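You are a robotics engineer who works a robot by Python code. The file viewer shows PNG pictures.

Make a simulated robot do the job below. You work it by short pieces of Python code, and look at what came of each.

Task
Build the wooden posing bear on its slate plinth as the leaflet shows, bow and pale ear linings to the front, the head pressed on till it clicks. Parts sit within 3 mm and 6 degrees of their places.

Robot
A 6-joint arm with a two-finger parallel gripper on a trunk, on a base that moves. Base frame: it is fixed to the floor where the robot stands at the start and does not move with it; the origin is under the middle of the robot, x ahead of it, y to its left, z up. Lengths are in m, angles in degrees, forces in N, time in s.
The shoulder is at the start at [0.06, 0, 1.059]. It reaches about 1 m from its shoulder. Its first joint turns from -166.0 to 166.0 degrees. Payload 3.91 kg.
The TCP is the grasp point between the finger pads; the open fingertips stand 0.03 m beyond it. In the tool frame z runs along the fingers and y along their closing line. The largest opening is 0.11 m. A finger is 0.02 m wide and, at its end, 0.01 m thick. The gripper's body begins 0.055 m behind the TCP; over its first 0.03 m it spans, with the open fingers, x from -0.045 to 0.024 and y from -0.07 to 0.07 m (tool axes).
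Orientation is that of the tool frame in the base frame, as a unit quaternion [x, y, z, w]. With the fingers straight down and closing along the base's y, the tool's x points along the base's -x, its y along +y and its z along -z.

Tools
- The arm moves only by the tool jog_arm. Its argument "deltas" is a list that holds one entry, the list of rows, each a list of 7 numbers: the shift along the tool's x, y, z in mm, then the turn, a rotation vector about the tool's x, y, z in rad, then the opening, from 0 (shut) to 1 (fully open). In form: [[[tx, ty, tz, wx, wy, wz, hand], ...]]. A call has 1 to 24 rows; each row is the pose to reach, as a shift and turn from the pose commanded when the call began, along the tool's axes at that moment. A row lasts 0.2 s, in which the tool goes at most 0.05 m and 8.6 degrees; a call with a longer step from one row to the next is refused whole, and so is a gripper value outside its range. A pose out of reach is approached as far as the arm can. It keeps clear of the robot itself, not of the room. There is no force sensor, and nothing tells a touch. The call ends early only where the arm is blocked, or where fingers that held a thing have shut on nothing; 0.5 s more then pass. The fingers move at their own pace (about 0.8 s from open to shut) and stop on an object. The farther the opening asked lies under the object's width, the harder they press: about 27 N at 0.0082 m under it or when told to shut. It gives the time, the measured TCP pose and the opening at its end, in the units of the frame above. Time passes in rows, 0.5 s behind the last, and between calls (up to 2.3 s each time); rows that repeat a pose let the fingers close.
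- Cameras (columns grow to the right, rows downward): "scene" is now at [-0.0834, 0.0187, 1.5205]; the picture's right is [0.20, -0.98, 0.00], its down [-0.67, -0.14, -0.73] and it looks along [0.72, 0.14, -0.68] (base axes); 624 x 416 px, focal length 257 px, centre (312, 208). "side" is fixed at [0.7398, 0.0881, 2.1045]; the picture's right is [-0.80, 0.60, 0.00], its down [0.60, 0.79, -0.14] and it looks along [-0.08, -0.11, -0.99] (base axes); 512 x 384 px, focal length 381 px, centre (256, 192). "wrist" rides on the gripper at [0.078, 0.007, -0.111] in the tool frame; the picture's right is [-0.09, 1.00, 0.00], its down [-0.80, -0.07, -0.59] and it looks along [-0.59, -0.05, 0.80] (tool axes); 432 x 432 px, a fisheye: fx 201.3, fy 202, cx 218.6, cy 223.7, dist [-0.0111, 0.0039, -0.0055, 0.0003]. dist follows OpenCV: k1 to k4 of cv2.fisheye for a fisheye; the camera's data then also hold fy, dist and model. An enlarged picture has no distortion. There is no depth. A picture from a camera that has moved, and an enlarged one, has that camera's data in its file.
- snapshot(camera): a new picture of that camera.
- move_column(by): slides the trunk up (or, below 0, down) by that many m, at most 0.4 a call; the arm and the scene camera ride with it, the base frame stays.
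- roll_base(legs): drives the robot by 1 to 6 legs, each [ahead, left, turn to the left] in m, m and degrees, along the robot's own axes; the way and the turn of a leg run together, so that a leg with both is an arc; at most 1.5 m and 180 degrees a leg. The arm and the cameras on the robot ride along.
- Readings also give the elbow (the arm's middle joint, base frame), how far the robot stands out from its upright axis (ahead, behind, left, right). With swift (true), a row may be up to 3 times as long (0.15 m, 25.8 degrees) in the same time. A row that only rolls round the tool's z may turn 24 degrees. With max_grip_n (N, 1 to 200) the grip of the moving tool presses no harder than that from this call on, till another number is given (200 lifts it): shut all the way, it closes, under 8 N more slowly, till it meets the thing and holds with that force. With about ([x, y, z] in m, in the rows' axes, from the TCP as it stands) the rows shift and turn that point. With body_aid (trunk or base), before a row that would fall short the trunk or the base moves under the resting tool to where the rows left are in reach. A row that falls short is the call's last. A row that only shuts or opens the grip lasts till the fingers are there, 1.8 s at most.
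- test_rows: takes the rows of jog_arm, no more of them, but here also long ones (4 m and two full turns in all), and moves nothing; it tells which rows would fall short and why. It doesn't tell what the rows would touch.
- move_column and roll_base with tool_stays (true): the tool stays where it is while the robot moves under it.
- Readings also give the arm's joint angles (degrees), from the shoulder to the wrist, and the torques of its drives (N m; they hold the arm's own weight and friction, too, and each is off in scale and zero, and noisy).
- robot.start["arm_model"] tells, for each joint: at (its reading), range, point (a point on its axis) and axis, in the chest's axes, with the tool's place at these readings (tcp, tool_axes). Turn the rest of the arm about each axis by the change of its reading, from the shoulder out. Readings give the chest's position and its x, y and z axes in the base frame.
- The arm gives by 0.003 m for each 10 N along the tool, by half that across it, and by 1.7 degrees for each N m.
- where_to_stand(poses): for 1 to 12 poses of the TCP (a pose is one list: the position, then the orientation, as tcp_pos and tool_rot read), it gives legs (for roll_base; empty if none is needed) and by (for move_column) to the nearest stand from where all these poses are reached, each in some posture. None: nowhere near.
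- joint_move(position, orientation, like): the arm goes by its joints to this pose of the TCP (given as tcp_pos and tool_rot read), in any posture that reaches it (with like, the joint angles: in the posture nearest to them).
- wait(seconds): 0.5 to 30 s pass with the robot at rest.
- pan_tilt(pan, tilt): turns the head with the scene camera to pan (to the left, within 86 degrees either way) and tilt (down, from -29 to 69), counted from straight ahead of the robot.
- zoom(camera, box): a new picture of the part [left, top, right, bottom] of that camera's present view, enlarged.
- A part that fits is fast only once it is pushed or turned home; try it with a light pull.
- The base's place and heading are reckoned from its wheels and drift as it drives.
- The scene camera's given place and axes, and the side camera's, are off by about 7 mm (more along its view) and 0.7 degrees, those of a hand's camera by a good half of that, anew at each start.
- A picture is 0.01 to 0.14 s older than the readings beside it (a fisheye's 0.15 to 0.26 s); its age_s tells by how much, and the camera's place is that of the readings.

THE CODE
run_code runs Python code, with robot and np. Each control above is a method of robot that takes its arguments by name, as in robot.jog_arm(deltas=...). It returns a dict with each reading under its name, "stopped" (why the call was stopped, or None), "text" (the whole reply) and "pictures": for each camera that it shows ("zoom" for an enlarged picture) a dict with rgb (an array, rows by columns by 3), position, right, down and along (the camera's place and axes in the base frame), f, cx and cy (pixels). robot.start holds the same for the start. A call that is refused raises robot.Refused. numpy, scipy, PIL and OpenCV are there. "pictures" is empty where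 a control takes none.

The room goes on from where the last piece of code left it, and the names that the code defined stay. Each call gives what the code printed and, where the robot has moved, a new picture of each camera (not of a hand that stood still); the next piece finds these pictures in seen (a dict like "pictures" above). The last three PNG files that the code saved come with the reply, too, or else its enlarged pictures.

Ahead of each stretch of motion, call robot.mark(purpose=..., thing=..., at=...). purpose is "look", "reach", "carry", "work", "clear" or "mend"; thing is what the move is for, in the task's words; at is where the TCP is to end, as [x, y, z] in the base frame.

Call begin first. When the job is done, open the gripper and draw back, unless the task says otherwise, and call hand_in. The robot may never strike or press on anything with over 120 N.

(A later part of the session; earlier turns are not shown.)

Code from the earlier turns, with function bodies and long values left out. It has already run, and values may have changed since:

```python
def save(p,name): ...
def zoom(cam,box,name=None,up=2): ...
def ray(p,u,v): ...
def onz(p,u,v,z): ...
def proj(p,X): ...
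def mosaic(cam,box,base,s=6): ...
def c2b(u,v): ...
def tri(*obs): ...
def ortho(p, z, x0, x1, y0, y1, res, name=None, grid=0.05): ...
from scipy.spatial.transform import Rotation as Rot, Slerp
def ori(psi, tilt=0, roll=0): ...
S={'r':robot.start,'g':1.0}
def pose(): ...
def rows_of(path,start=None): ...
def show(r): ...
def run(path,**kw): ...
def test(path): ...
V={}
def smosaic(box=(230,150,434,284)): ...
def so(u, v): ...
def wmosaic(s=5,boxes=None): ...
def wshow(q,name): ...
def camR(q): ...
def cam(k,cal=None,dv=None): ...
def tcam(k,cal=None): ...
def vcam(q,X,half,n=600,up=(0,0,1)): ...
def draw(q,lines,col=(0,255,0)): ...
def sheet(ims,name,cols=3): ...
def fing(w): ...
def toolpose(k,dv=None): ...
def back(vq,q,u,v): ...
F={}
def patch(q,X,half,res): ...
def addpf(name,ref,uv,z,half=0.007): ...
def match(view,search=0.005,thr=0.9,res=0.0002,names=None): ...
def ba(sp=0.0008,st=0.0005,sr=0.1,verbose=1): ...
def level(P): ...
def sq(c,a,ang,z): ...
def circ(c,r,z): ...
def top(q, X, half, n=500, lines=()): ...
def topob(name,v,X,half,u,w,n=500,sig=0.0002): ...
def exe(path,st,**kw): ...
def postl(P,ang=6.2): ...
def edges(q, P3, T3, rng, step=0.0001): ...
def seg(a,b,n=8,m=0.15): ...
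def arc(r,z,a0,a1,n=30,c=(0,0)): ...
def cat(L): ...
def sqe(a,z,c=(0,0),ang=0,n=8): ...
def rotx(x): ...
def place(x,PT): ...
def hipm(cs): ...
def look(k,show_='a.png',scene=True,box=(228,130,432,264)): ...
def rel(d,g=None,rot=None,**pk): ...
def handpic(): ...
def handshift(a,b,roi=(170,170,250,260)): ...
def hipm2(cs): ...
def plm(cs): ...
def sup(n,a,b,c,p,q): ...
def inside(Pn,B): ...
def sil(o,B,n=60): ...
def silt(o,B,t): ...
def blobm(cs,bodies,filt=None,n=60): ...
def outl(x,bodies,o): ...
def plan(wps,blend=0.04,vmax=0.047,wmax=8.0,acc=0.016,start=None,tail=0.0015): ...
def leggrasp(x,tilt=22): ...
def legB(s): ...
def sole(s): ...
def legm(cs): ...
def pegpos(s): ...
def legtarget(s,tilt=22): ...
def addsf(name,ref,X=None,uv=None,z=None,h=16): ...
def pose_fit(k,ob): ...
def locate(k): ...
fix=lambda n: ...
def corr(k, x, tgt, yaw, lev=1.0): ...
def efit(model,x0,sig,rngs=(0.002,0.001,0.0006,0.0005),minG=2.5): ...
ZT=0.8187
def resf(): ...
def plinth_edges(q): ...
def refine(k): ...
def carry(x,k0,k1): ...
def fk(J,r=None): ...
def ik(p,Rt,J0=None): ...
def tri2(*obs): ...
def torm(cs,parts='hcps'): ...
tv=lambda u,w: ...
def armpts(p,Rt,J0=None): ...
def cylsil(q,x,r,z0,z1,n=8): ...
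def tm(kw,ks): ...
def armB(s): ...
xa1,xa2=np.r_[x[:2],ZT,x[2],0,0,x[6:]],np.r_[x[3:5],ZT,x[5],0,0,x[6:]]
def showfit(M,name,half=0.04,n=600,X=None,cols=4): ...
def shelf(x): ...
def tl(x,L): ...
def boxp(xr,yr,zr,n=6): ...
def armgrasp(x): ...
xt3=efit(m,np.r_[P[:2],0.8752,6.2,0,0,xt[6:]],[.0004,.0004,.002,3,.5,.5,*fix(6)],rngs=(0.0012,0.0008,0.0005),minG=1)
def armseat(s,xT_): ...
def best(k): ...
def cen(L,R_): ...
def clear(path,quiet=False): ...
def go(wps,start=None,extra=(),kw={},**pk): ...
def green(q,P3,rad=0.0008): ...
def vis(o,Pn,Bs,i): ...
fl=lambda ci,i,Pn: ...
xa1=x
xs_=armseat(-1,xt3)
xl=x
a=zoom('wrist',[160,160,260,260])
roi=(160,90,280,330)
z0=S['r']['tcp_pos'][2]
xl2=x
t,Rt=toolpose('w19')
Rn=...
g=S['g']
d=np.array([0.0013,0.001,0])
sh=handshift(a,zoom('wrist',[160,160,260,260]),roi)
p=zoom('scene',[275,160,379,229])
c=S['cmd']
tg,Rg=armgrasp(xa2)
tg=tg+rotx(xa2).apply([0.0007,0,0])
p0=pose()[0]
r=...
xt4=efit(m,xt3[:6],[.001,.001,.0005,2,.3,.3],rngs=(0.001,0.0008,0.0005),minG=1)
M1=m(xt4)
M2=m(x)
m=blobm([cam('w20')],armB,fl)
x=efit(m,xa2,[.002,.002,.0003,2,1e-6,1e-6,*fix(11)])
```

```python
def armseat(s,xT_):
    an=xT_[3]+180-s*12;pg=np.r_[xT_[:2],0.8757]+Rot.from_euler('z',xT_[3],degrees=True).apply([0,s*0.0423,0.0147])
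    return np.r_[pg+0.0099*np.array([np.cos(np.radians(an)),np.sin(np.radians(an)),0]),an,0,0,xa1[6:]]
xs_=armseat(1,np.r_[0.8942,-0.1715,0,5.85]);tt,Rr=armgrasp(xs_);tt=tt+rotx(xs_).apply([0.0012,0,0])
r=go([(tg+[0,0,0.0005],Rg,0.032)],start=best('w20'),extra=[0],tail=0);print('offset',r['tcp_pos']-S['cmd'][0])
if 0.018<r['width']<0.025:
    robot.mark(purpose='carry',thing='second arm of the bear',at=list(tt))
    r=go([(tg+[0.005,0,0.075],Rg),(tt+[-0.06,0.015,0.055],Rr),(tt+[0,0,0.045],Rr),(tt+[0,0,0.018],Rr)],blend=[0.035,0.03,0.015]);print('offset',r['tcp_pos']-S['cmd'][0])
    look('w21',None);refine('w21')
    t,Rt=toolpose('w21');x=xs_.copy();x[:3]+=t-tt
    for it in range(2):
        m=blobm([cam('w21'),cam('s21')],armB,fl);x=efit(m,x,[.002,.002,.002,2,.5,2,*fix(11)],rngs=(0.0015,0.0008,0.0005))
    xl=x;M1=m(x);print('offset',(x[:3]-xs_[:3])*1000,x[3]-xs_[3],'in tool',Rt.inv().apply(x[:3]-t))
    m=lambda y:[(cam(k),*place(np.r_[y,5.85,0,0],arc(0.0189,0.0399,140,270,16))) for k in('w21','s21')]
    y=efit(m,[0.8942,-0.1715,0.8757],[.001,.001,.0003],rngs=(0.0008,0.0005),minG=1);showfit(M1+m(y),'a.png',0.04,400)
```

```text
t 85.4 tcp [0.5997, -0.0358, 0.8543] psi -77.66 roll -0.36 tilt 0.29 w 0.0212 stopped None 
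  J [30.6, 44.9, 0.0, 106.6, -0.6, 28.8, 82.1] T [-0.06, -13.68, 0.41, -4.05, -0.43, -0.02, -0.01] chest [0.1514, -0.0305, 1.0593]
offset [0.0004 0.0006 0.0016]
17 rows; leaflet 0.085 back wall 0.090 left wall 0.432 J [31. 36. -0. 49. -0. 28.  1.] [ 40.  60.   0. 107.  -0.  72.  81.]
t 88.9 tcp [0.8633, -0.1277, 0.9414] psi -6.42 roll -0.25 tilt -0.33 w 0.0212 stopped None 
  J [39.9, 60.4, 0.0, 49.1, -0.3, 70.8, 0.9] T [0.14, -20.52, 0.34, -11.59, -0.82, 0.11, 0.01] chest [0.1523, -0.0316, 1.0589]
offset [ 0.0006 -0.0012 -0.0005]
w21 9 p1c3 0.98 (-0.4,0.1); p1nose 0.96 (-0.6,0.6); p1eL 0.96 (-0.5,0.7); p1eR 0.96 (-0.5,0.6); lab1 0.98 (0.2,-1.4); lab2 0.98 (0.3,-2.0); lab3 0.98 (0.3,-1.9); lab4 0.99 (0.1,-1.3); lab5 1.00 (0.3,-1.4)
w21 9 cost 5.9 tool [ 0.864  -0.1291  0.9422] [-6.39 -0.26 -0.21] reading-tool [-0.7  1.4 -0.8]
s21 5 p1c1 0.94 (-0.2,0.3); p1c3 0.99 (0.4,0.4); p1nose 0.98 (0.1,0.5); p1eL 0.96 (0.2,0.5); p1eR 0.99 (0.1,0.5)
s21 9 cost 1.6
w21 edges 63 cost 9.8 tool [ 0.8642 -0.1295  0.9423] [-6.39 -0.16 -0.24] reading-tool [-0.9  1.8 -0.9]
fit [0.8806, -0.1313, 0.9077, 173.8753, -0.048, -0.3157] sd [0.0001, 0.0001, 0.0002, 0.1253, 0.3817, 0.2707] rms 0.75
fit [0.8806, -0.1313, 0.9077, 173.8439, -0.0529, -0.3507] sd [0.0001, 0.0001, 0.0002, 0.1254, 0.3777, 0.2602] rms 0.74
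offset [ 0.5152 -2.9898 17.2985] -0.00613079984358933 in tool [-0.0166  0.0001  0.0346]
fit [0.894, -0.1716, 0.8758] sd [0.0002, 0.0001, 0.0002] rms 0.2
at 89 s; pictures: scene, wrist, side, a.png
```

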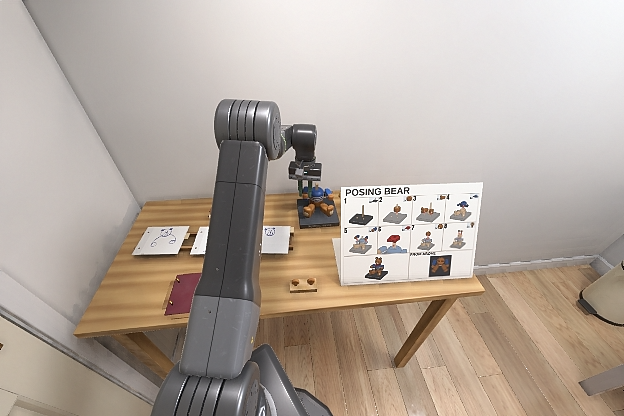

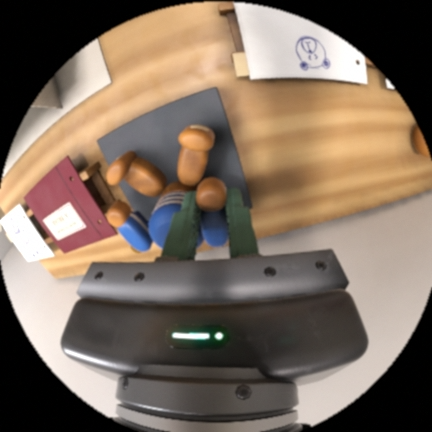

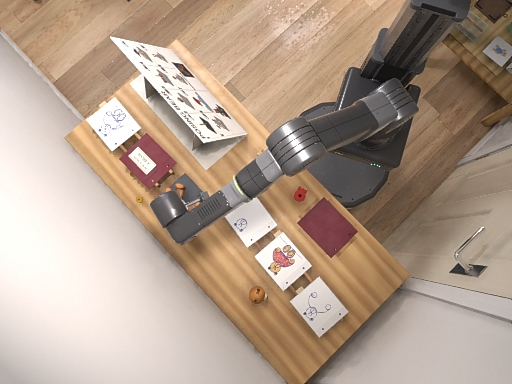

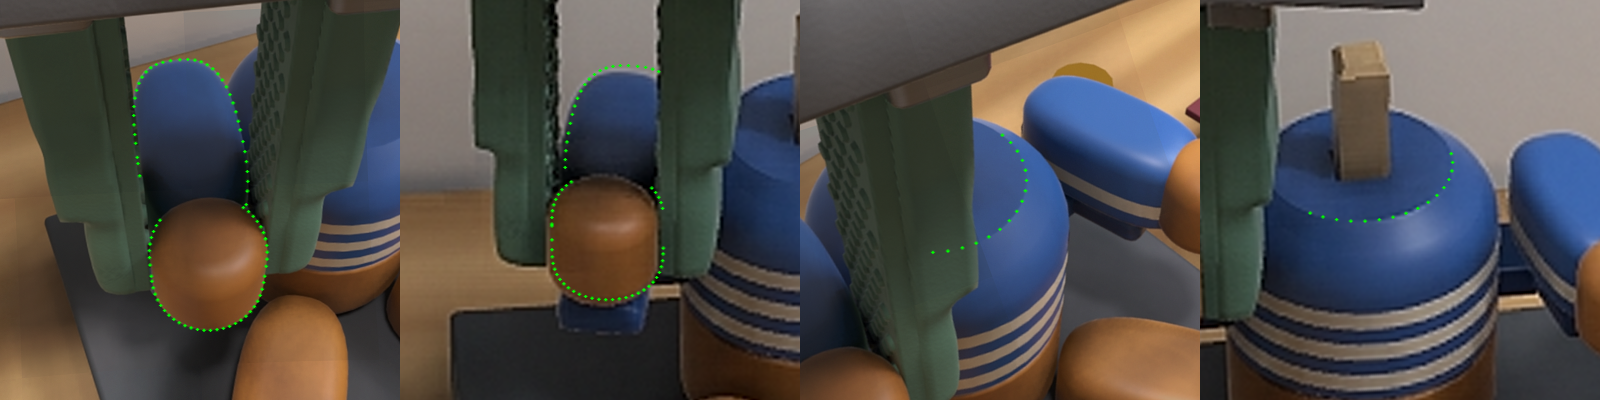

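```python
r=rel([-0.0003,0.0018,-0.0035],vmax=0.003,acc=0.004,tail=0.0007)
look('w22',None);refine('w22')
x=carry(xl,'w21','w22');print('by hand cam',(x[:3]-xs_[:3])*1000,x[3:6])
m=blobm([cam('w22'),cam('s22')],armB,fl);x=efit(m,x,[.002,.002,.002,2,.5,2,*fix(11)],rngs=(0.0008,0.0005));print('both',(x[:3]-xs_[:3])*1000);xl=x;showfit(m(x),'a.png',0.035,350)
```

```text
t 89.8 tcp [0.8639, -0.1254, 0.9383] psi -6.42 roll -0.36 tilt -0.32 w 0.0212 stopped None 
  J [39.8, 60.5, 0.0, 49.5, -0.3, 70.3, 1.1] T [-0.06, -21.05, 0.31, -11.16, -0.75, 0.02, 0.03] chest [0.1523, -0.0316, 1.0589]
w22 9 p1c3 0.98 (-0.8,-0.2); p1nose 0.96 (-1.2,0.2); p1eL 0.96 (-1.1,0.3); p1eR 0.96 (-1.0,0.2); lab1 0.97 (-0.2,-0.6); lab2 0.98 (0.1,-1.1); lab3 0.98 (0.1,-1.1); lab4 0.99 (-0.1,-0.6); lab5 1.00 (-0.1,-0.6)
w22 9 cost 4.9 tool [ 0.8635 -0.127   0.9377] [-6.41 -0.25 -0.35] reading-tool [0.4 1.6 0.6]
s22 5 p1c1 0.94 (-0.2,0.2); p1c3 0.99 (0.5,0.3); p1nose 0.98 (0.1,0.3); p1eL 0.96 (0.2,0.3); p1eR 0.99 (0.1,0.3)
s22 9 cost 1.4
w22 edges 38 cost 7.0 tool [ 0.8634 -0.127   0.9378] [-6.41 -0.22 -0.27] reading-tool [0.5 1.6 0.5]
by hand cam [-0.3136 -0.5177 12.7242] [173.8192   0.0026  -0.3847]
fit [0.8796, -0.1288, 0.9033, 173.8216, 0.0392, -0.6604] sd [0.0001, 0.0001, 0.0001, 0.1213, 0.3714, 0.2391] rms 0.64
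both [-0.4715 -0.4837 12.8959]
at 90 s; pictures: scene, wrist, side, a.png
```

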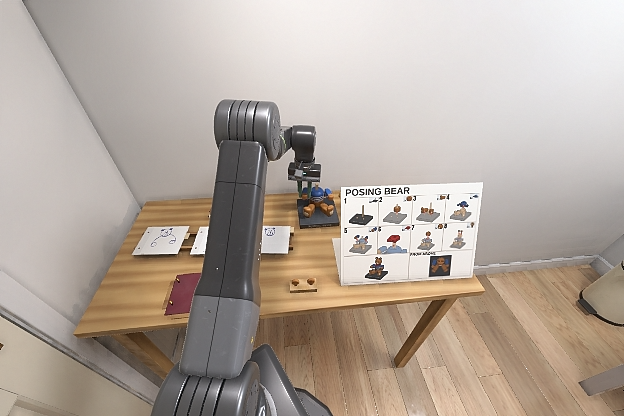

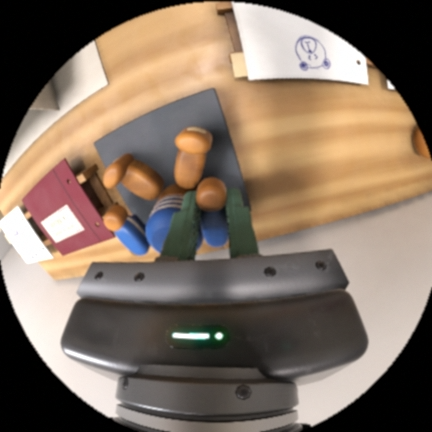

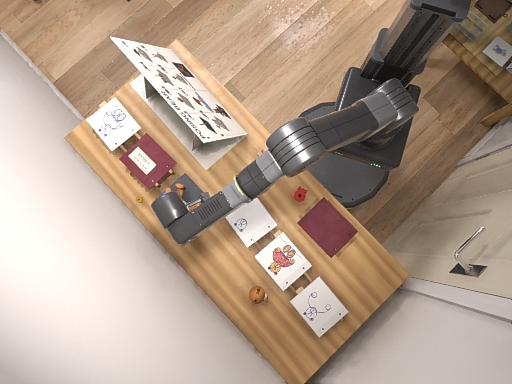

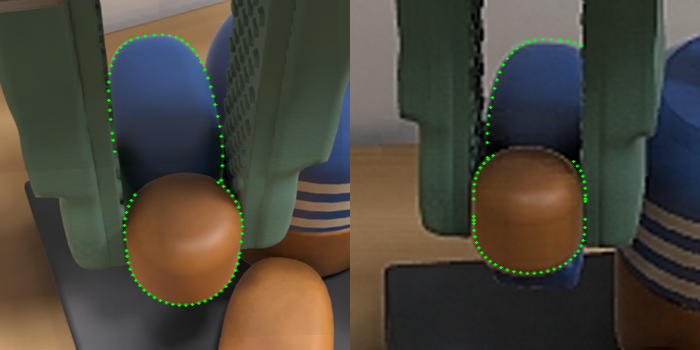

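```python
a=zoom('wrist',[160,160,260,260]);roi=(160,90,280,330);z0=S['r']['tcp_pos'][2];c=S['cmd']
r=go([(c[0]+[0.0004,0.0002,-0.001],c[1]),(c[0]+[0.0004,0.0002,-0.0075],c[1])],vmax=0.003,acc=0.003,blend=0.0005)
sh=handshift(a,zoom('wrist',[160,160,260,260]),roi);print(sh,z0-r['tcp_pos'][2])
if z0-r['tcp_pos'][2]>0.0055 and abs(sh[1])<3:
    r=rel([0,0,-0.0058],vmax=0.004,acc=0.004);print(handshift(a,zoom('wrist',[160,160,260,260]),roi),z0-r['tcp_pos'][2])
B0=F['bowh'];print(B0)
sheet([top(cam('w20'),B0,0.04,500),top(cam('side'),B0,0.04,500),vcam(cam('w16'),B0,0.04,500)['rgb'],vcam(cam('s1'),B0,0.04,500)['rgb']],'a.png',4)
p=zoom('scene',[265,160,369,229],'b.png',1)
```

```text
t 90.9 tcp [0.8625, -0.1265, 0.9293] psi -6.42 roll -0.25 tilt -0.44 w 0.0212 stopped None 
  J [39.8, 61.1, 0.0, 49.7, -0.3, 69.4, 1.1] T [-0.07, -21.25, 0.42, -11.12, -0.69, 0.03, -0.05] chest [0.1523, -0.0316, 1.0589]
(0, 0, 1.0) 0.009000000000000008
t 91.7 tcp [0.8639, -0.1274, 0.926] psi -6.42 roll -0.35 tilt -0.10 w 0.0212 stopped None 
  J [39.8, 61.4, 0.0, 49.7, -0.3, 68.9, 1.0] T [0.6, -18.52, 0.44, -10.01, -0.63, -0.19, -0.02] chest [0.1519, -0.0315, 1.059]
(0, 0, 0.99) 0.012299999999999978
[0.5302 0.0382 0.8292]
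at 92 s; pictures: scene, wrist, side, a.png, b.png
```

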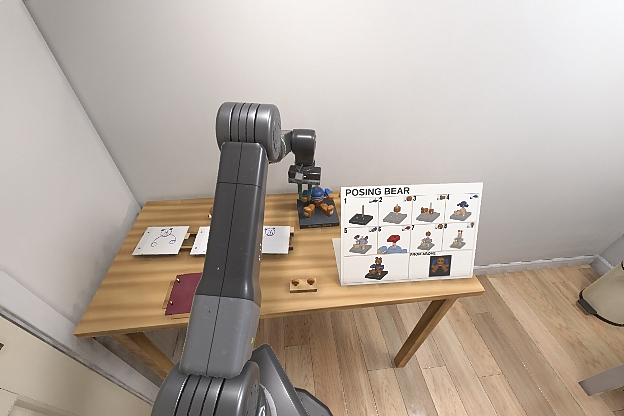

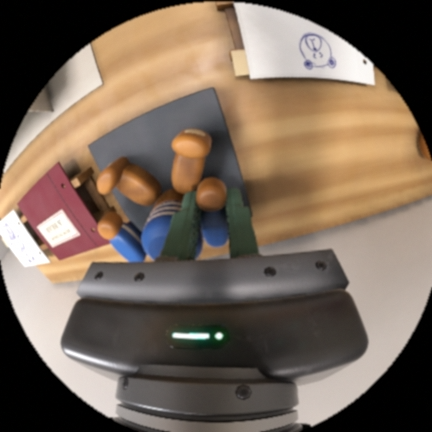

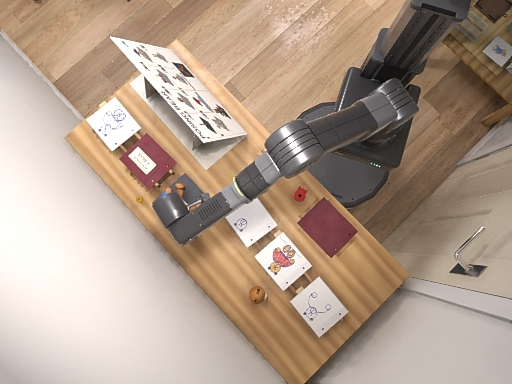

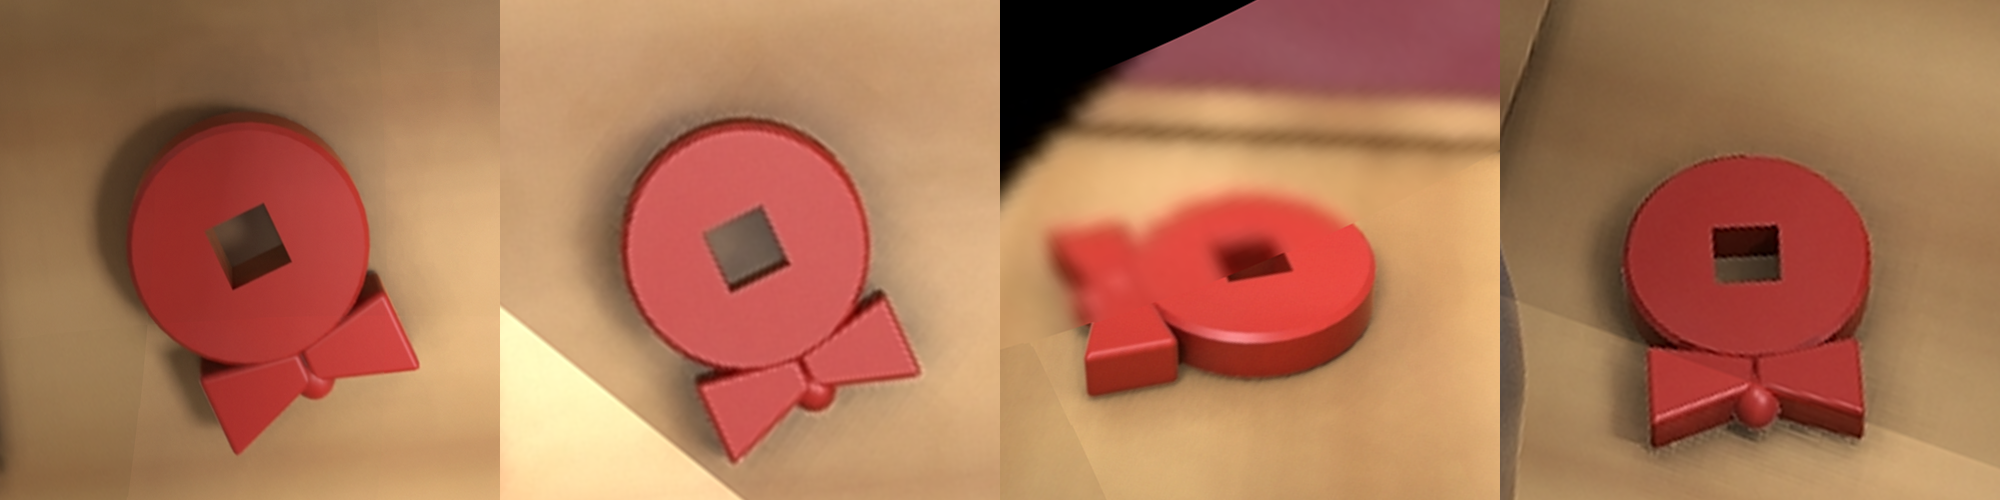

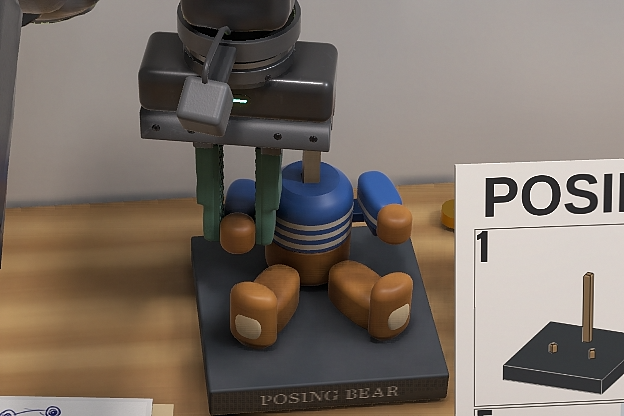

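```python
def bowm(cs):
    def m(x):
        h,rt,wy,wx0,wx1=x[6:11];out=[]
        for q in cs:
            o=rotx(x).inv().apply(q['position']-x[:3]);a=np.degrees(np.arctan2(o[1],o[0]))
            A=arc(rt,h-0.0003,a+115,a+245,24);k=A[0][:,0]>-0.012
            L=[sqe(0.0107,h),(A[0][k],A[1][k])]+[seg([wx0,s*wy,h-0.0005],[wx1,s*wy,h-0.0005],6) for s in(1,-1) if s*o[1]<wy]
            out.append((q,*place(x,cat(L))))
        return out
    return m
m=bowm([cam(k) for k in('w20','side','s1','w1')]);xb=efit(m,[0.5305,0.0386,ZT,25,0,0,0.01,0.0192,0.0162,-0.0155,-0.03],[.002,.002,1e-6,3,1e-6,1e-6,.002,.001,.001,1e-6,1e-6],rngs=(0.001,0.0006,0.0005))
c=S['cmd'];tg=xb[:3]+[0,0,0.032];Rg=ori(xb[3])
robot.mark(purpose='clear',thing='second arm of the bear',at=list(c[0]+[-0.004,0,0.06]))
r=exe([(c[0]+[0,0,0.0008],c[1],0.0275/0.11)],c);print('offset',r['tcp_pos']-S['cmd'][0])
robot.mark(purpose='reach',thing='bow of the bear',at=list(tg))
p0=pose()[0]
r=go([(p0+[-0.004,0.0005,0.05],c[1],0.028),([0.74,-0.06,0.965],ori(8),0.05),(tg+[0,0,0.07],Rg,0.052),(tg+[0,0,0.016],Rg,0.052)],start=pose(),blend=[0.025,0.06,0.028]);print('offset',r['tcp_pos']-S['cmd'][0])
look('w23',None);V['t23']=dict(zoom('side',[135,175,220,239]),cam='side')
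m=blobm([cam('t23'),cam('s23')],armB,fl);x=efit(m,xs_,[.002,.002,.002,3,.5,2,*fix(11)]);print('arm 2 off',(x[:3]-xs_[:3])*1000);M2=m(x)
m=bowm([cam('w23')]);x=efit(m,xb,[.002,.002,.001,3,1e-6,1e-6,*fix(5)],rngs=(0.0015,0.0006,0.0005));xb2=x;showfit(M2+m(x),'a.png',0.05,400)
```

```text
fit [0.5301, 0.0386, 25.7103, 0.0091, 0.0192, 0.0166] sd [0.0, 0.0, 0.1951, 0.0001, 0.0001, 0.0001] rms 0.43
t 92.5 tcp [0.8643, -0.1263, 0.9245] psi -6.42 roll -0.24 tilt -0.10 w 0.0284 stopped None 
  J [39.8, 61.5, 0.0, 49.7, -0.3, 68.8, 1.1] T [-0.17, -21.07, 0.16, -10.82, -0.68, 0.07, -0.02] chest [0.1523, -0.0316, 1.0588]
offset [ 0.0015 -0.0018 -0.0014]
15 rows; leaflet 0.106 back wall 0.088 left wall 0.361 J [ 17.  31.  -0.  50.  -0.  22. -10.] [ 40.  61.   0. 119.  -0.  72.   1.]
t 96.0 tcp [0.5309, 0.0394, 0.8687] psi 25.65 roll -0.04 tilt -0.36 w 0.0509 stopped None 
  J [16.9, 38.9, 0.0, 118.3, -0.3, 23.1, -7.9] T [-0.32, -11.44, 0.57, -2.81, -0.33, 0.0, 0.03] chest [0.1514, -0.0307, 1.058]
offset [0.0008 0.0008 0.002 ]
w23 2 p3c2 0.96 (-1.5,-1.5); bk4 0.98 (0.9,0.6)
w23 2 cost 4.6 tool [0.5305 0.0388 0.8688] [25.61  0.07 -0.3 ] reading-tool [ 0.4  0.6 -0.1]
s23 6 p1c1 0.94 (0.1,0.3); p1c3 0.99 (0.5,0.2); p1c4 0.95 (-0.1,0.5); p1nose 0.99 (0.1,0.4); p1eL 0.99 (0.1,0.4); p1eR 0.99 (0.2,0.4)
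s23 10 cost 1.3
fit [0.8805, -0.1289, 0.8905, 173.6675, -0.0042, 0.1423] sd [0.0001, 0.0001, 0.0001, 0.1674, 0.417, 0.3012] rms 0.35
arm 2 off [ 0.4506 -0.5221  0.0993]
fit [0.5302, 0.0403, 0.8182, 25.3272] sd [0.0003, 0.0001, 0.0004, 0.2493] rms 0.55
at 96 s; pictures: scene, wrist, side, a.png
```

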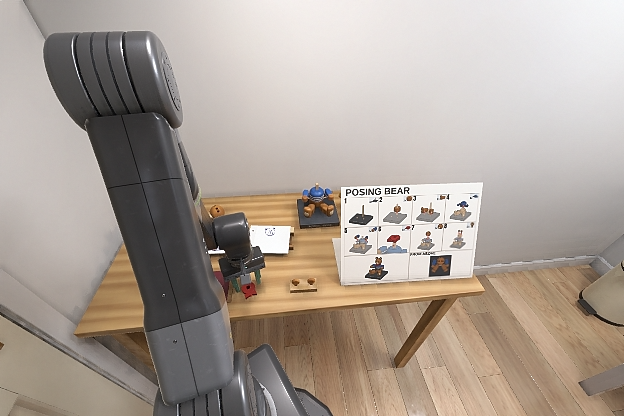

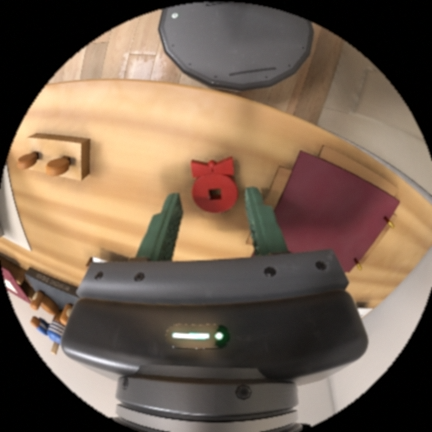

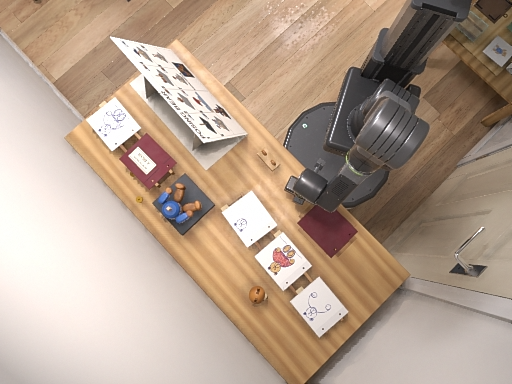

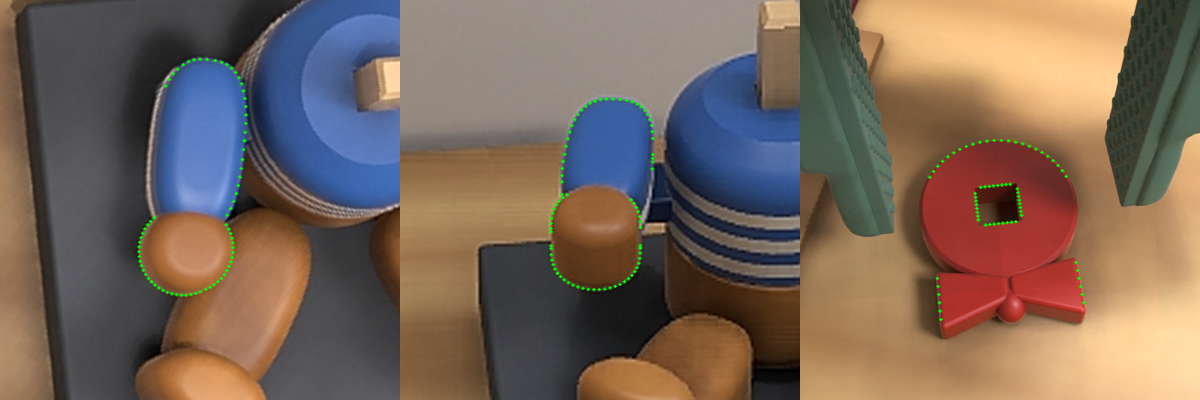

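```python
tg=np.array([0.5302,0.0398,0.8503]);Rg=ori(25.5)
r=go([(tg,Rg)],start=toolpose('w23'),extra=[0],tail=0.003);print('offset',r['tcp_pos']-S['cmd'][0])
P=np.array([0.894,-0.1717,0.9426]);tt=P+[0,0,0.032+0.006];Rr=ori(6.2)
if 0.035<r['width']<0.042:
    robot.mark(purpose='carry',thing='bow of the bear',at=[P[0],P[1],0.9477])
    r=go([(tg+[0.005,0,0.08],Rg),(tt+[-0.07,0.035,0.03],Rr),(tt+[0,0,0.025],Rr),(tt,Rr)],blend=[0.04,0.03,0.012]);print('offset',r['tcp_pos']-S['cmd'][0])
    look('w24',None);refine('w24')
    t,Rt=toolpose('w24');x=np.r_[t-[0,0,0.032],6.2,0,0,xb[6:]]
    m=bowm([cam('w24'),cam('s24')]);x=efit(m,x,[.002,.002,.002,3,1,3,*fix(5)],rngs=(0.002,0.001,0.0006,0.0005));xl=x;showfit(m(x),'a.png',0.045,550)
    print('offset',(x[:3]-P)*1000,'in tool',Rt.inv().apply(x[:3]-t))
```

```text
t 98.0 tcp [0.5289, 0.0382, 0.8499] psi 25.65 roll -0.09 tilt -0.14 w 0.0384 stopped None 
  J [16.7, 42.0, 0.0, 118.6, -0.6, 19.5, -7.4] T [-0.11, -11.5, 0.25, -2.78, -0.34, -0.08, 0.07] chest [0.1513, -0.0307, 1.058]
offset [-0.0013 -0.0016 -0.0004]
16 rows; leaflet 0.080 back wall 0.059 left wall 0.359 J [ 17.  30.  -0.  35.  -0.  20. -15.] [ 43.  64.   0. 118.  -0.  83.  -8.]
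t 101.9 tcp [0.8929, -0.1722, 0.98] psi 6.31 roll 0.12 tilt -0.11 w 0.0384 stopped None 
  J [43.3, 63.6, 0.0, 35.8, 0.1, 80.6, -15.3] T [-0.58, -21.72, 0.26, -11.83, -0.77, 0.03, 0.03] chest [0.1533, -0.0309, 1.0591]
offset [-0.0011 -0.0005 -0.0006]
w24 8 p1c3 0.99 (-1.3,-0.1); p1eR 0.93 (-1.6,0.6); lab1 0.98 (-0.8,-2.5); lab2 0.98 (-0.9,-3.2); lab3 0.98 (-0.9,-2.9); nut 0.99 (-0.2,-2.2); lab4 1.00 (-1.0,-2.4); lab5 1.00 (-0.7,-2.4)
w24 8 cost 6.7 tool [ 0.8934 -0.1724  0.9784] [6.33 0.24 0.17] reading-tool [-0.5  0.2  1.6]
s24 2 p1c1 0.97 (-0.3,0.2); p1c3 0.99 (0.4,0.3)
s24 5 cost 1.4
w24 edges 61 cost 8.9 tool [ 0.8936 -0.1724  0.9783] [6.33 0.22 0.12] reading-tool [-0.7  0.2  1.7]
fit [0.8931, -0.1719, 0.948, 6.2945, 0.6936, 0.807] sd [0.0001, 0.0001, 0.0002, 0.1895, 0.4205, 0.3028] rms 0.51
offset [-0.8982 -0.1556  5.4099] in tool [0.0005 0.0004 0.0303]
at 102 s; pictures: scene, wrist, side, a.png
```

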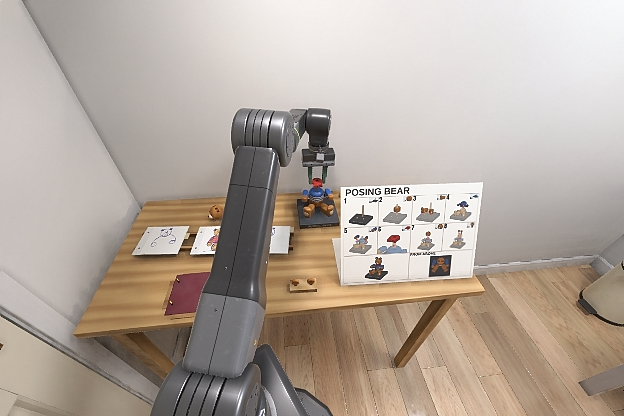

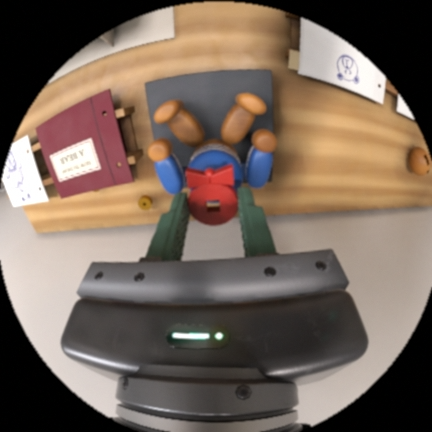

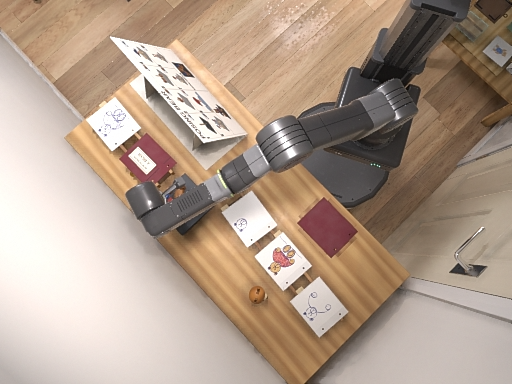

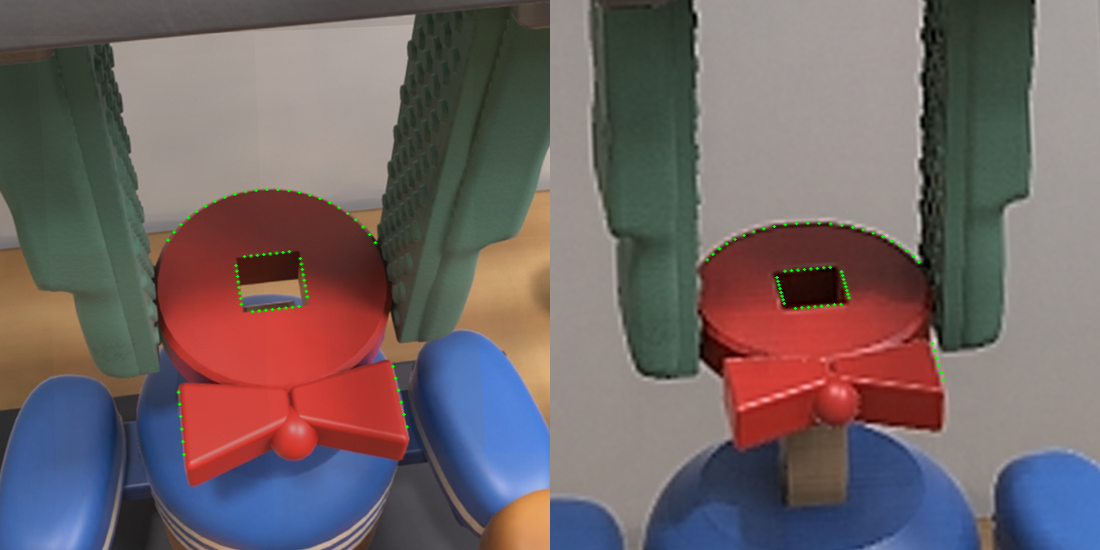

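```python
a=zoom('wrist',[160,140,260,240]);roi=(110,110,330,230);z0=S['r']['tcp_pos'][2];c=S['cmd']
r=go([(c[0]+[0.0008,0,-0.003],c[1]),(c[0]+[0.0008,0,-0.0115],c[1])],vmax=0.003,acc=0.004,blend=0.001)
sh=handshift(a,zoom('wrist',[160,140,260,240]),roi);print(sh,z0-r['tcp_pos'][2])
if z0-r['tcp_pos'][2]>0.0098 and abs(sh[1])<3:
    r=rel([0,0,-0.0208],vmax=0.008,acc=0.005);print(handshift(a,zoom('wrist',[160,140,260,240]),roi),z0-r['tcp_pos'][2])
p=zoom('scene',[265,160,369,229],'b.png',1)
V['s25']=smosaic((166,160,370,294));match('s25',0.003);locate('s25')
H0=onz(cam('side'),*so(377.5,262),0.845);print(H0)
sheet([top(cam('side'),H0,0.042,500)]+[vcam(cam(k),H0,0.042,500)['rgb'] for k in('w2','w3','w7','s10','s9')],'a.png',3)
```

```text
t 103.1 tcp [0.894, -0.1727, 0.9689] psi 6.31 roll 0.13 tilt -0.22 w 0.0384 stopped None 
  J [43.3, 64.2, 0.0, 36.2, 0.1, 79.6, -15.3] T [-1.77, -22.02, 0.2, -11.92, -0.63, -0.29, 0.02] chest [0.1531, -0.031, 1.0591]
(0, 0, 0.98) 0.011099999999999999
t 104.2 tcp [0.8932, -0.1726, 0.9487] psi 6.31 roll 0.13 tilt -0.22 w 0.0384 stopped None 
  J [43.3, 65.5, 0.0, 37.2, 0.1, 77.4, -15.3] T [-0.62, -21.55, 0.33, -11.74, -0.67, -0.43, 0.08] chest [0.1531, -0.031, 1.0591]
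(0, 0, 0.89) 0.031299999999999994
s25 8 p1c1 0.97 (-0.4,0.2); p1c3 0.99 (0.5,0.3); p2c2 0.98 (-0.1,0.4); p2c4 0.95 (-0.1,0.5); p3hR 0.99 (-0.1,0.3); p3c1 0.99 (-0.5,0.1); p3c3 0.99 (0.5,0.2); bk2 0.97 (1.0,0.2)
s25 11 cost 4.7
[0.8437 0.2086 0.845 ]
at 104 s; pictures: scene, wrist, side, b.png, a.png
```

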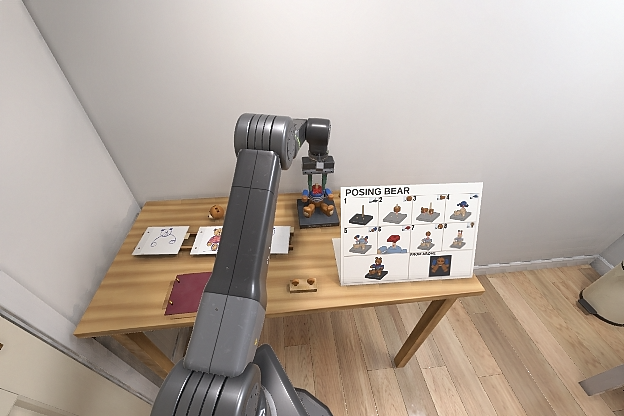

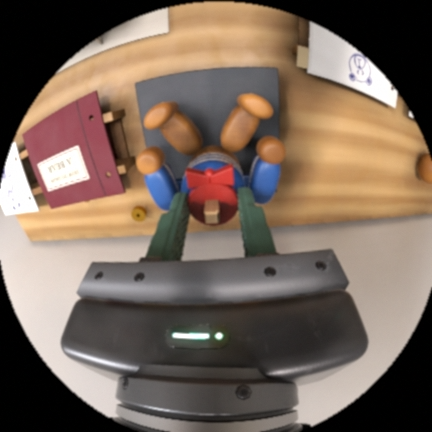

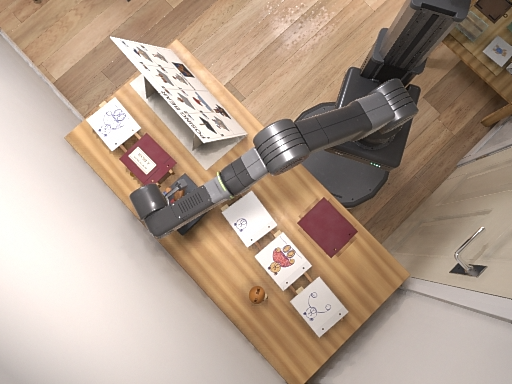

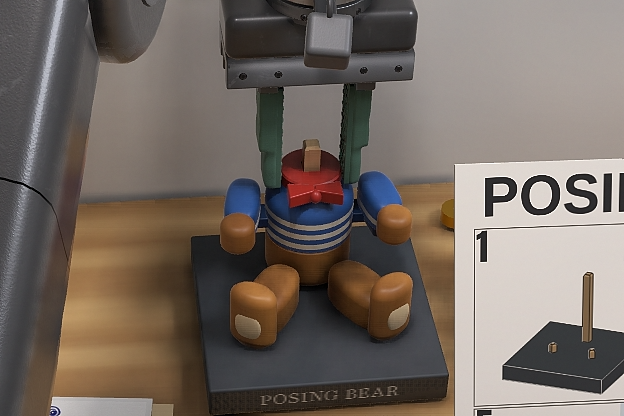

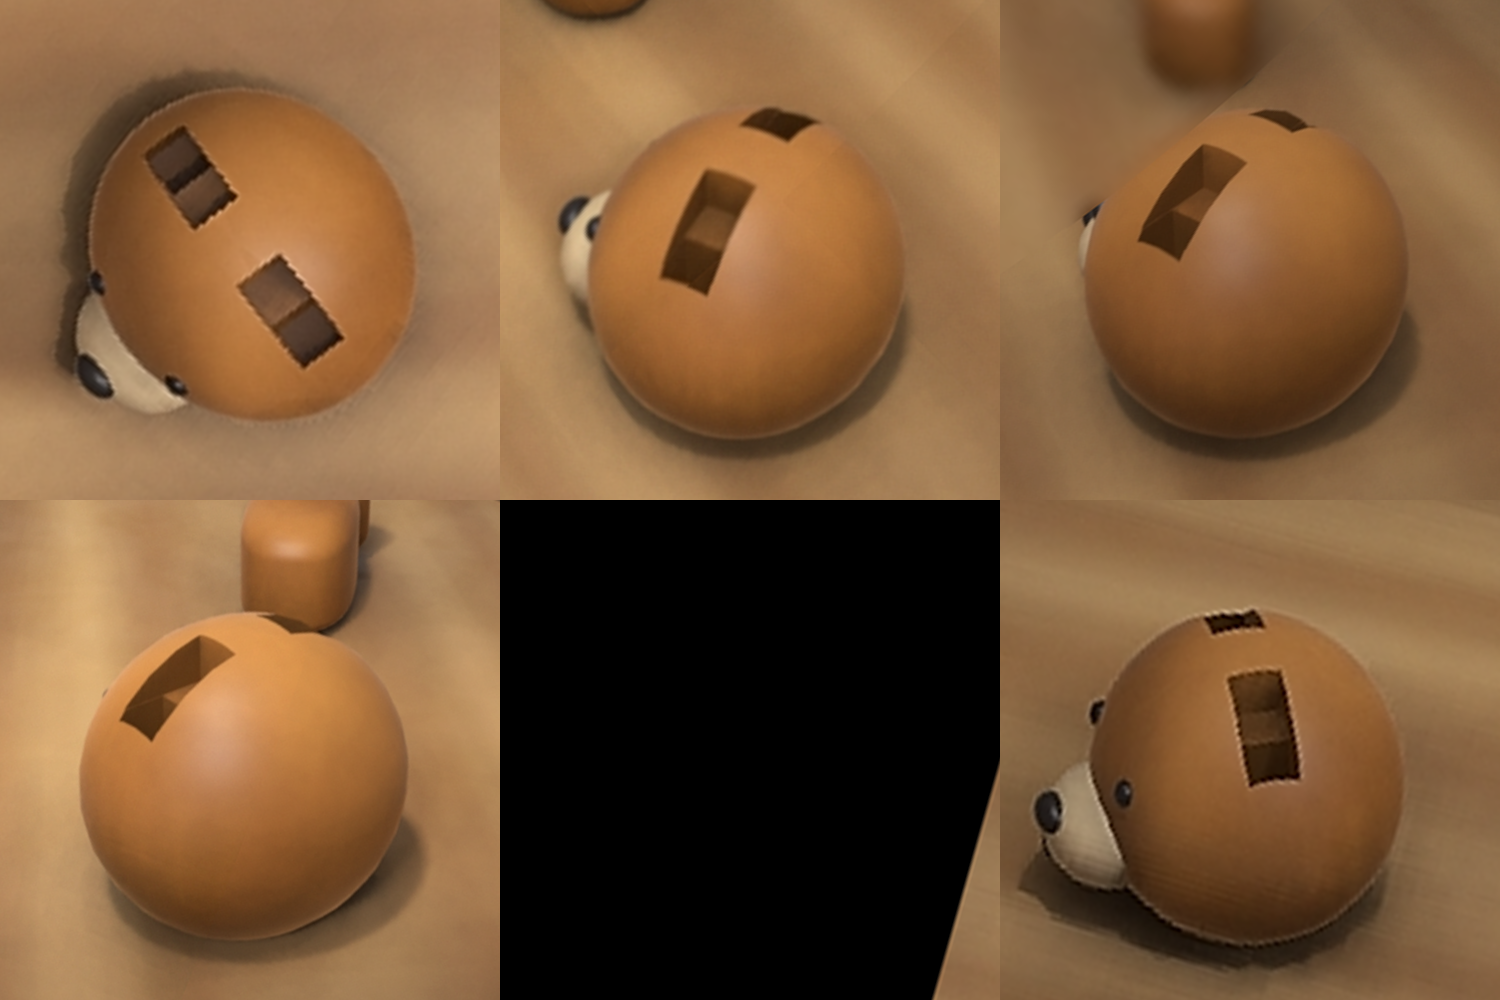

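```python
def headB(s):return [(np.array([0,0,s[3]]),np.array([s[0],s[1],s[2],2.0,2.0]))]
def slots(s,o):
    a,b,c,zc,y0,y1,w,x0=s[:8];L=[]
    for g in(1,-1):
        cs_=[(x0-w,g*y0),(x0+w,g*y0),(x0+w,g*y1),(x0-w,g*y1),(x0-w,g*y0)]
        for i in range(4):L.append(seg([*cs_[i],0],[*cs_[i+1],0],8 if i%2 else 5))
    Pn,T=cat(L);f=lambda Pn:np.c_[Pn[:,:2],zc+c*np.sqrt(np.maximum(1e-4,1-(Pn[:,0]/a)**2-(Pn[:,1]/b)**2))]
    P1=f(Pn);T=f(Pn+T*1e-5)-P1;T/=np.linalg.norm(T,axis=1,keepdims=True);n=(P1-[0,0,zc])/np.array([a,b,c])**2;n/=np.linalg.norm(n,axis=1,keepdims=True);d=o-P1
    return P1,T,(n*d).sum(1)/np.linalg.norm(d,axis=1)>0.3
def headm(cs):
    mk={};muz=(np.array([-0.024,0,0.018]),np.array([0.016,0.016,0.014,2,2]))
    def m(x):
        if 'b' not in mk:
            os_=[rotx(x).inv().apply(q['position']-x[:3]) for q in cs]
            def f(ci,i,Pn):
                d=os_[ci]-Pn;d/=np.linalg.norm(d,axis=1,keepdims=True);G=Pn[:,None]+d[:,None]*np.linspace(-0.04,0.04,41)[None,:,None]
                return (inside(G,muz).min(1)>1)&((np.abs(Pn[:,0])>0.006)|(Pn[:,2]<0.035))&(Pn[:,2]>0.005)
            mk['b']=blobm(cs,headB,f,80)
        out=[]
        for ci,(q,P3,T3) in enumerate(mk['b'](x)):
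            P1,T,ok=slots(x[6:],rotx(x).inv().apply(q['position']-x[:3]));ok=mk.setdefault(ci,ok&~green(q,tl(x,P1)))
            out.append((q,*cat([(P3,T3),place(x,(P1[ok],T[ok]))])) if ok.any() else (q,P3,T3))
        return out
    return m
x=np.r_[H0[:2]+[-0.0007,-0.0004],ZT,-52.5,0,0,0.0267,0.0282,0.027,0.0235,0.0068,0.0232,0.0044,0]
for it in range(2):
    m=headm([cam(k) for k in('side','w2','w7','s9')]);x=efit(m,x,[.002,.002,1e-6,3,1,1e-6,.001,.001,.002,.002,.001,.001,.0003,.001],rngs=(0.0012,0.0008,0.0005),minG=1.5)
showfit(m(x),'a.png',0.04,450);xH=x
```

```text
fit [0.8428, 0.2088, -53.2085, -0.5018, 0.0264, 0.0285, 0.0281, 0.0208, 0.0059, 0.0223, 0.0044, 0.0003] sd [0.0001, 0.0001, 0.1941, 0.1832, 0.0001, 0.0001] rms 0.5
fit [0.8428, 0.2088, -53.1855, -0.4918, 0.0264, 0.0285, 0.0281, 0.0208, 0.0059, 0.0223, 0.0044, 0.0003] sd [0.0001, 0.0001, 0.1926, 0.1877, 0.0001, 0.0001] rms 0.51
at 104 s; pictures: a.png
```

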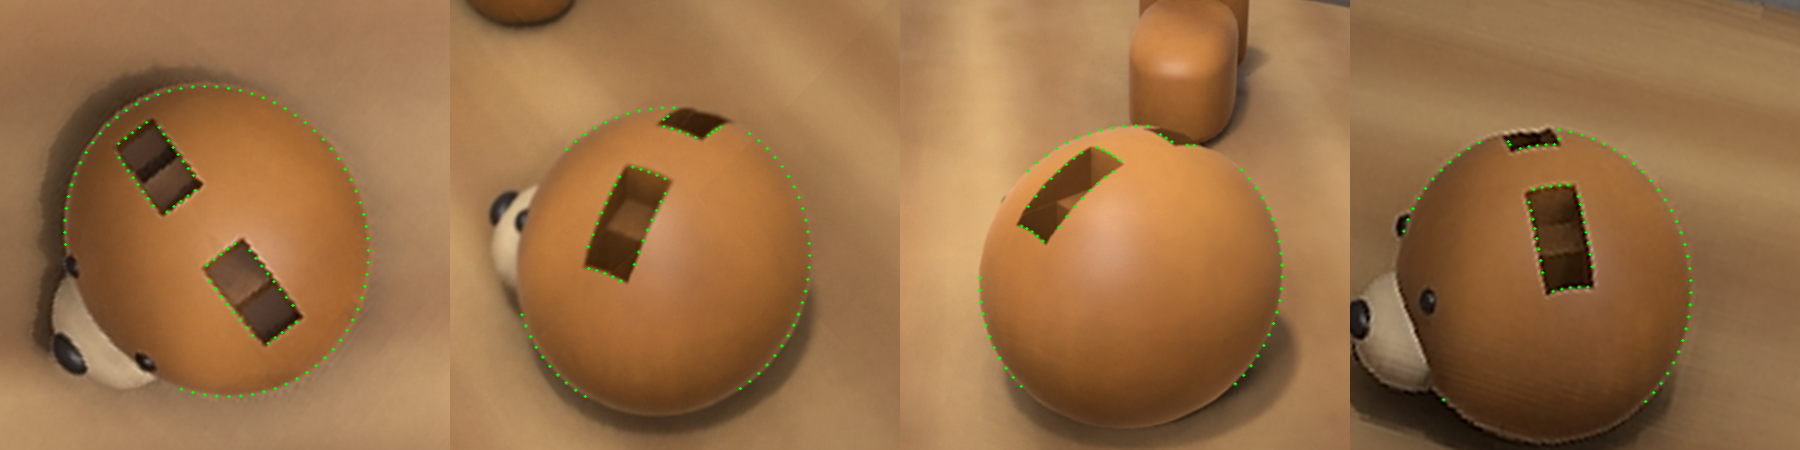

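```python
c=S['cmd'];tg=xH[:3]+[0,0,0.039];Rg=ori(xH[3])
robot.mark(purpose='clear',thing='bow of the bear',at=list(c[0]+[0,0,0.05]))
r=exe([(c[0],c[1],0.048/0.11)],c);print('offset',r['tcp_pos']-S['cmd'][0])
robot.mark(purpose='reach',thing='head of the bear',at=list(tg))
p0=pose()[0]
r=go([(p0+[0,0,0.055],c[1],0.052),(tg+[0,-0.03,0.115],Rg,0.074),(tg+[0,0,0.09],Rg,0.074),(tg+[0,0,0.035],Rg,0.074)],start=pose(),blend=[0.022,0.04,0.025]);print('offset',r['tcp_pos']-S['cmd'][0])
look('w26',None);V['t26']=dict(zoom('side',[135,175,220,239]),cam='side')
m=bowm([cam('t26'),cam('s26')]);mm=lambda x:[(q,P3[32:],T3[32:]) for q,P3,T3 in m(x)];x=efit(mm,np.r_[P[:2],0.9157,6.2,0,0,xb[6:]],[.001,.001,.002,3,.5,.5,*fix(5)],rngs=(0.001,0.0006,0.0005));M2=mm(x);xbow=x
m=headm([cam('w26')]);x=efit(m,xH,[.002,.002,.0005,3,1e-6,1e-6,*fix(8)],rngs=(0.0015,0.0006,0.0005));xH2=x;showfit(M2+m(x),'a.png',0.05,450)
```

```text
t 105.0 tcp [0.8951, -0.171, 0.949] psi 6.31 roll 0.11 tilt 0.01 w 0.0474 stopped None 
  J [43.2, 65.3, 0.0, 37.5, 0.1, 77.0, -15.2] T [0.28, -22.32, 0.44, -11.47, -0.68, -0.03, -0.04] chest [0.1534, -0.0309, 1.0591]
offset [0.0003 0.0007 0.0007]
16 rows; leaflet 0.100 back wall 0.057 left wall 0.220 J [ 11.  56.  -0.  36.  -0.  65. -15.] [43. 65.  0. 52.  0. 81. 77.]
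t 108.9 tcp [0.8419, 0.2084, 0.8905] psi -52.98 roll 0.15 tilt 0.31 w 0.0736 stopped None 
  J [11.0, 63.6, 0.0, 51.6, -0.3, 64.5, 76.5] T [-0.13, -21.18, 0.14, -10.18, -0.66, -0.03, -0.03] chest [0.1522, -0.0304, 1.0593]
offset [-0.0009 -0.0004 -0.0022]
w26 10 p1c1 0.98 (1.4,-1.5); p1c2 0.98 (1.2,-1.9); p1c4 0.95 (1.5,-0.7); p2c 0.99 (0.3,-2.6); p2c3 0.96 (1.2,-1.4); p2c4 0.97 (0.9,-1.4); p2face 0.98 (0.9,-1.5); p2feet 0.98 (0.8,-1.8); p2hR 0.99 (0.9,-1.7); p3c3 0.99 (0.5,-1.5)
w26 10 cost 7.0 tool [0.8423 0.2084 0.8903] [-53.08   0.21   0.5 ] reading-tool [-0.4 -0.   0.2]
s26 9 p1c1 0.94 (-0.1,0.2); p1c2 0.94 (-0.2,0.6); p1c3 0.99 (0.4,0.2); p1c4 0.95 (0.0,0.5); p1nose 0.98 (0.1,0.3); p1eL 0.99 (0.1,0.4); p1eR 0.99 (0.1,0.3); p2c 0.99 (0.1,0.4); p2c3 0.99 (0.2,0.3)
s26 13 cost 1.7
fit [0.8949, -0.172, 0.9148, 5.6084, 0.3301, 0.1291] sd [0.0002, 0.0001, 0.0002, 0.4047, 0.4579, 0.4904] rms 0.45
fit [0.8428, 0.2089, 0.8198, -53.0045] sd [0.0001, 0.0001, 0.0002, 0.2348] rms 0.63
at 109 s; pictures: scene, wrist, side, a.png
```

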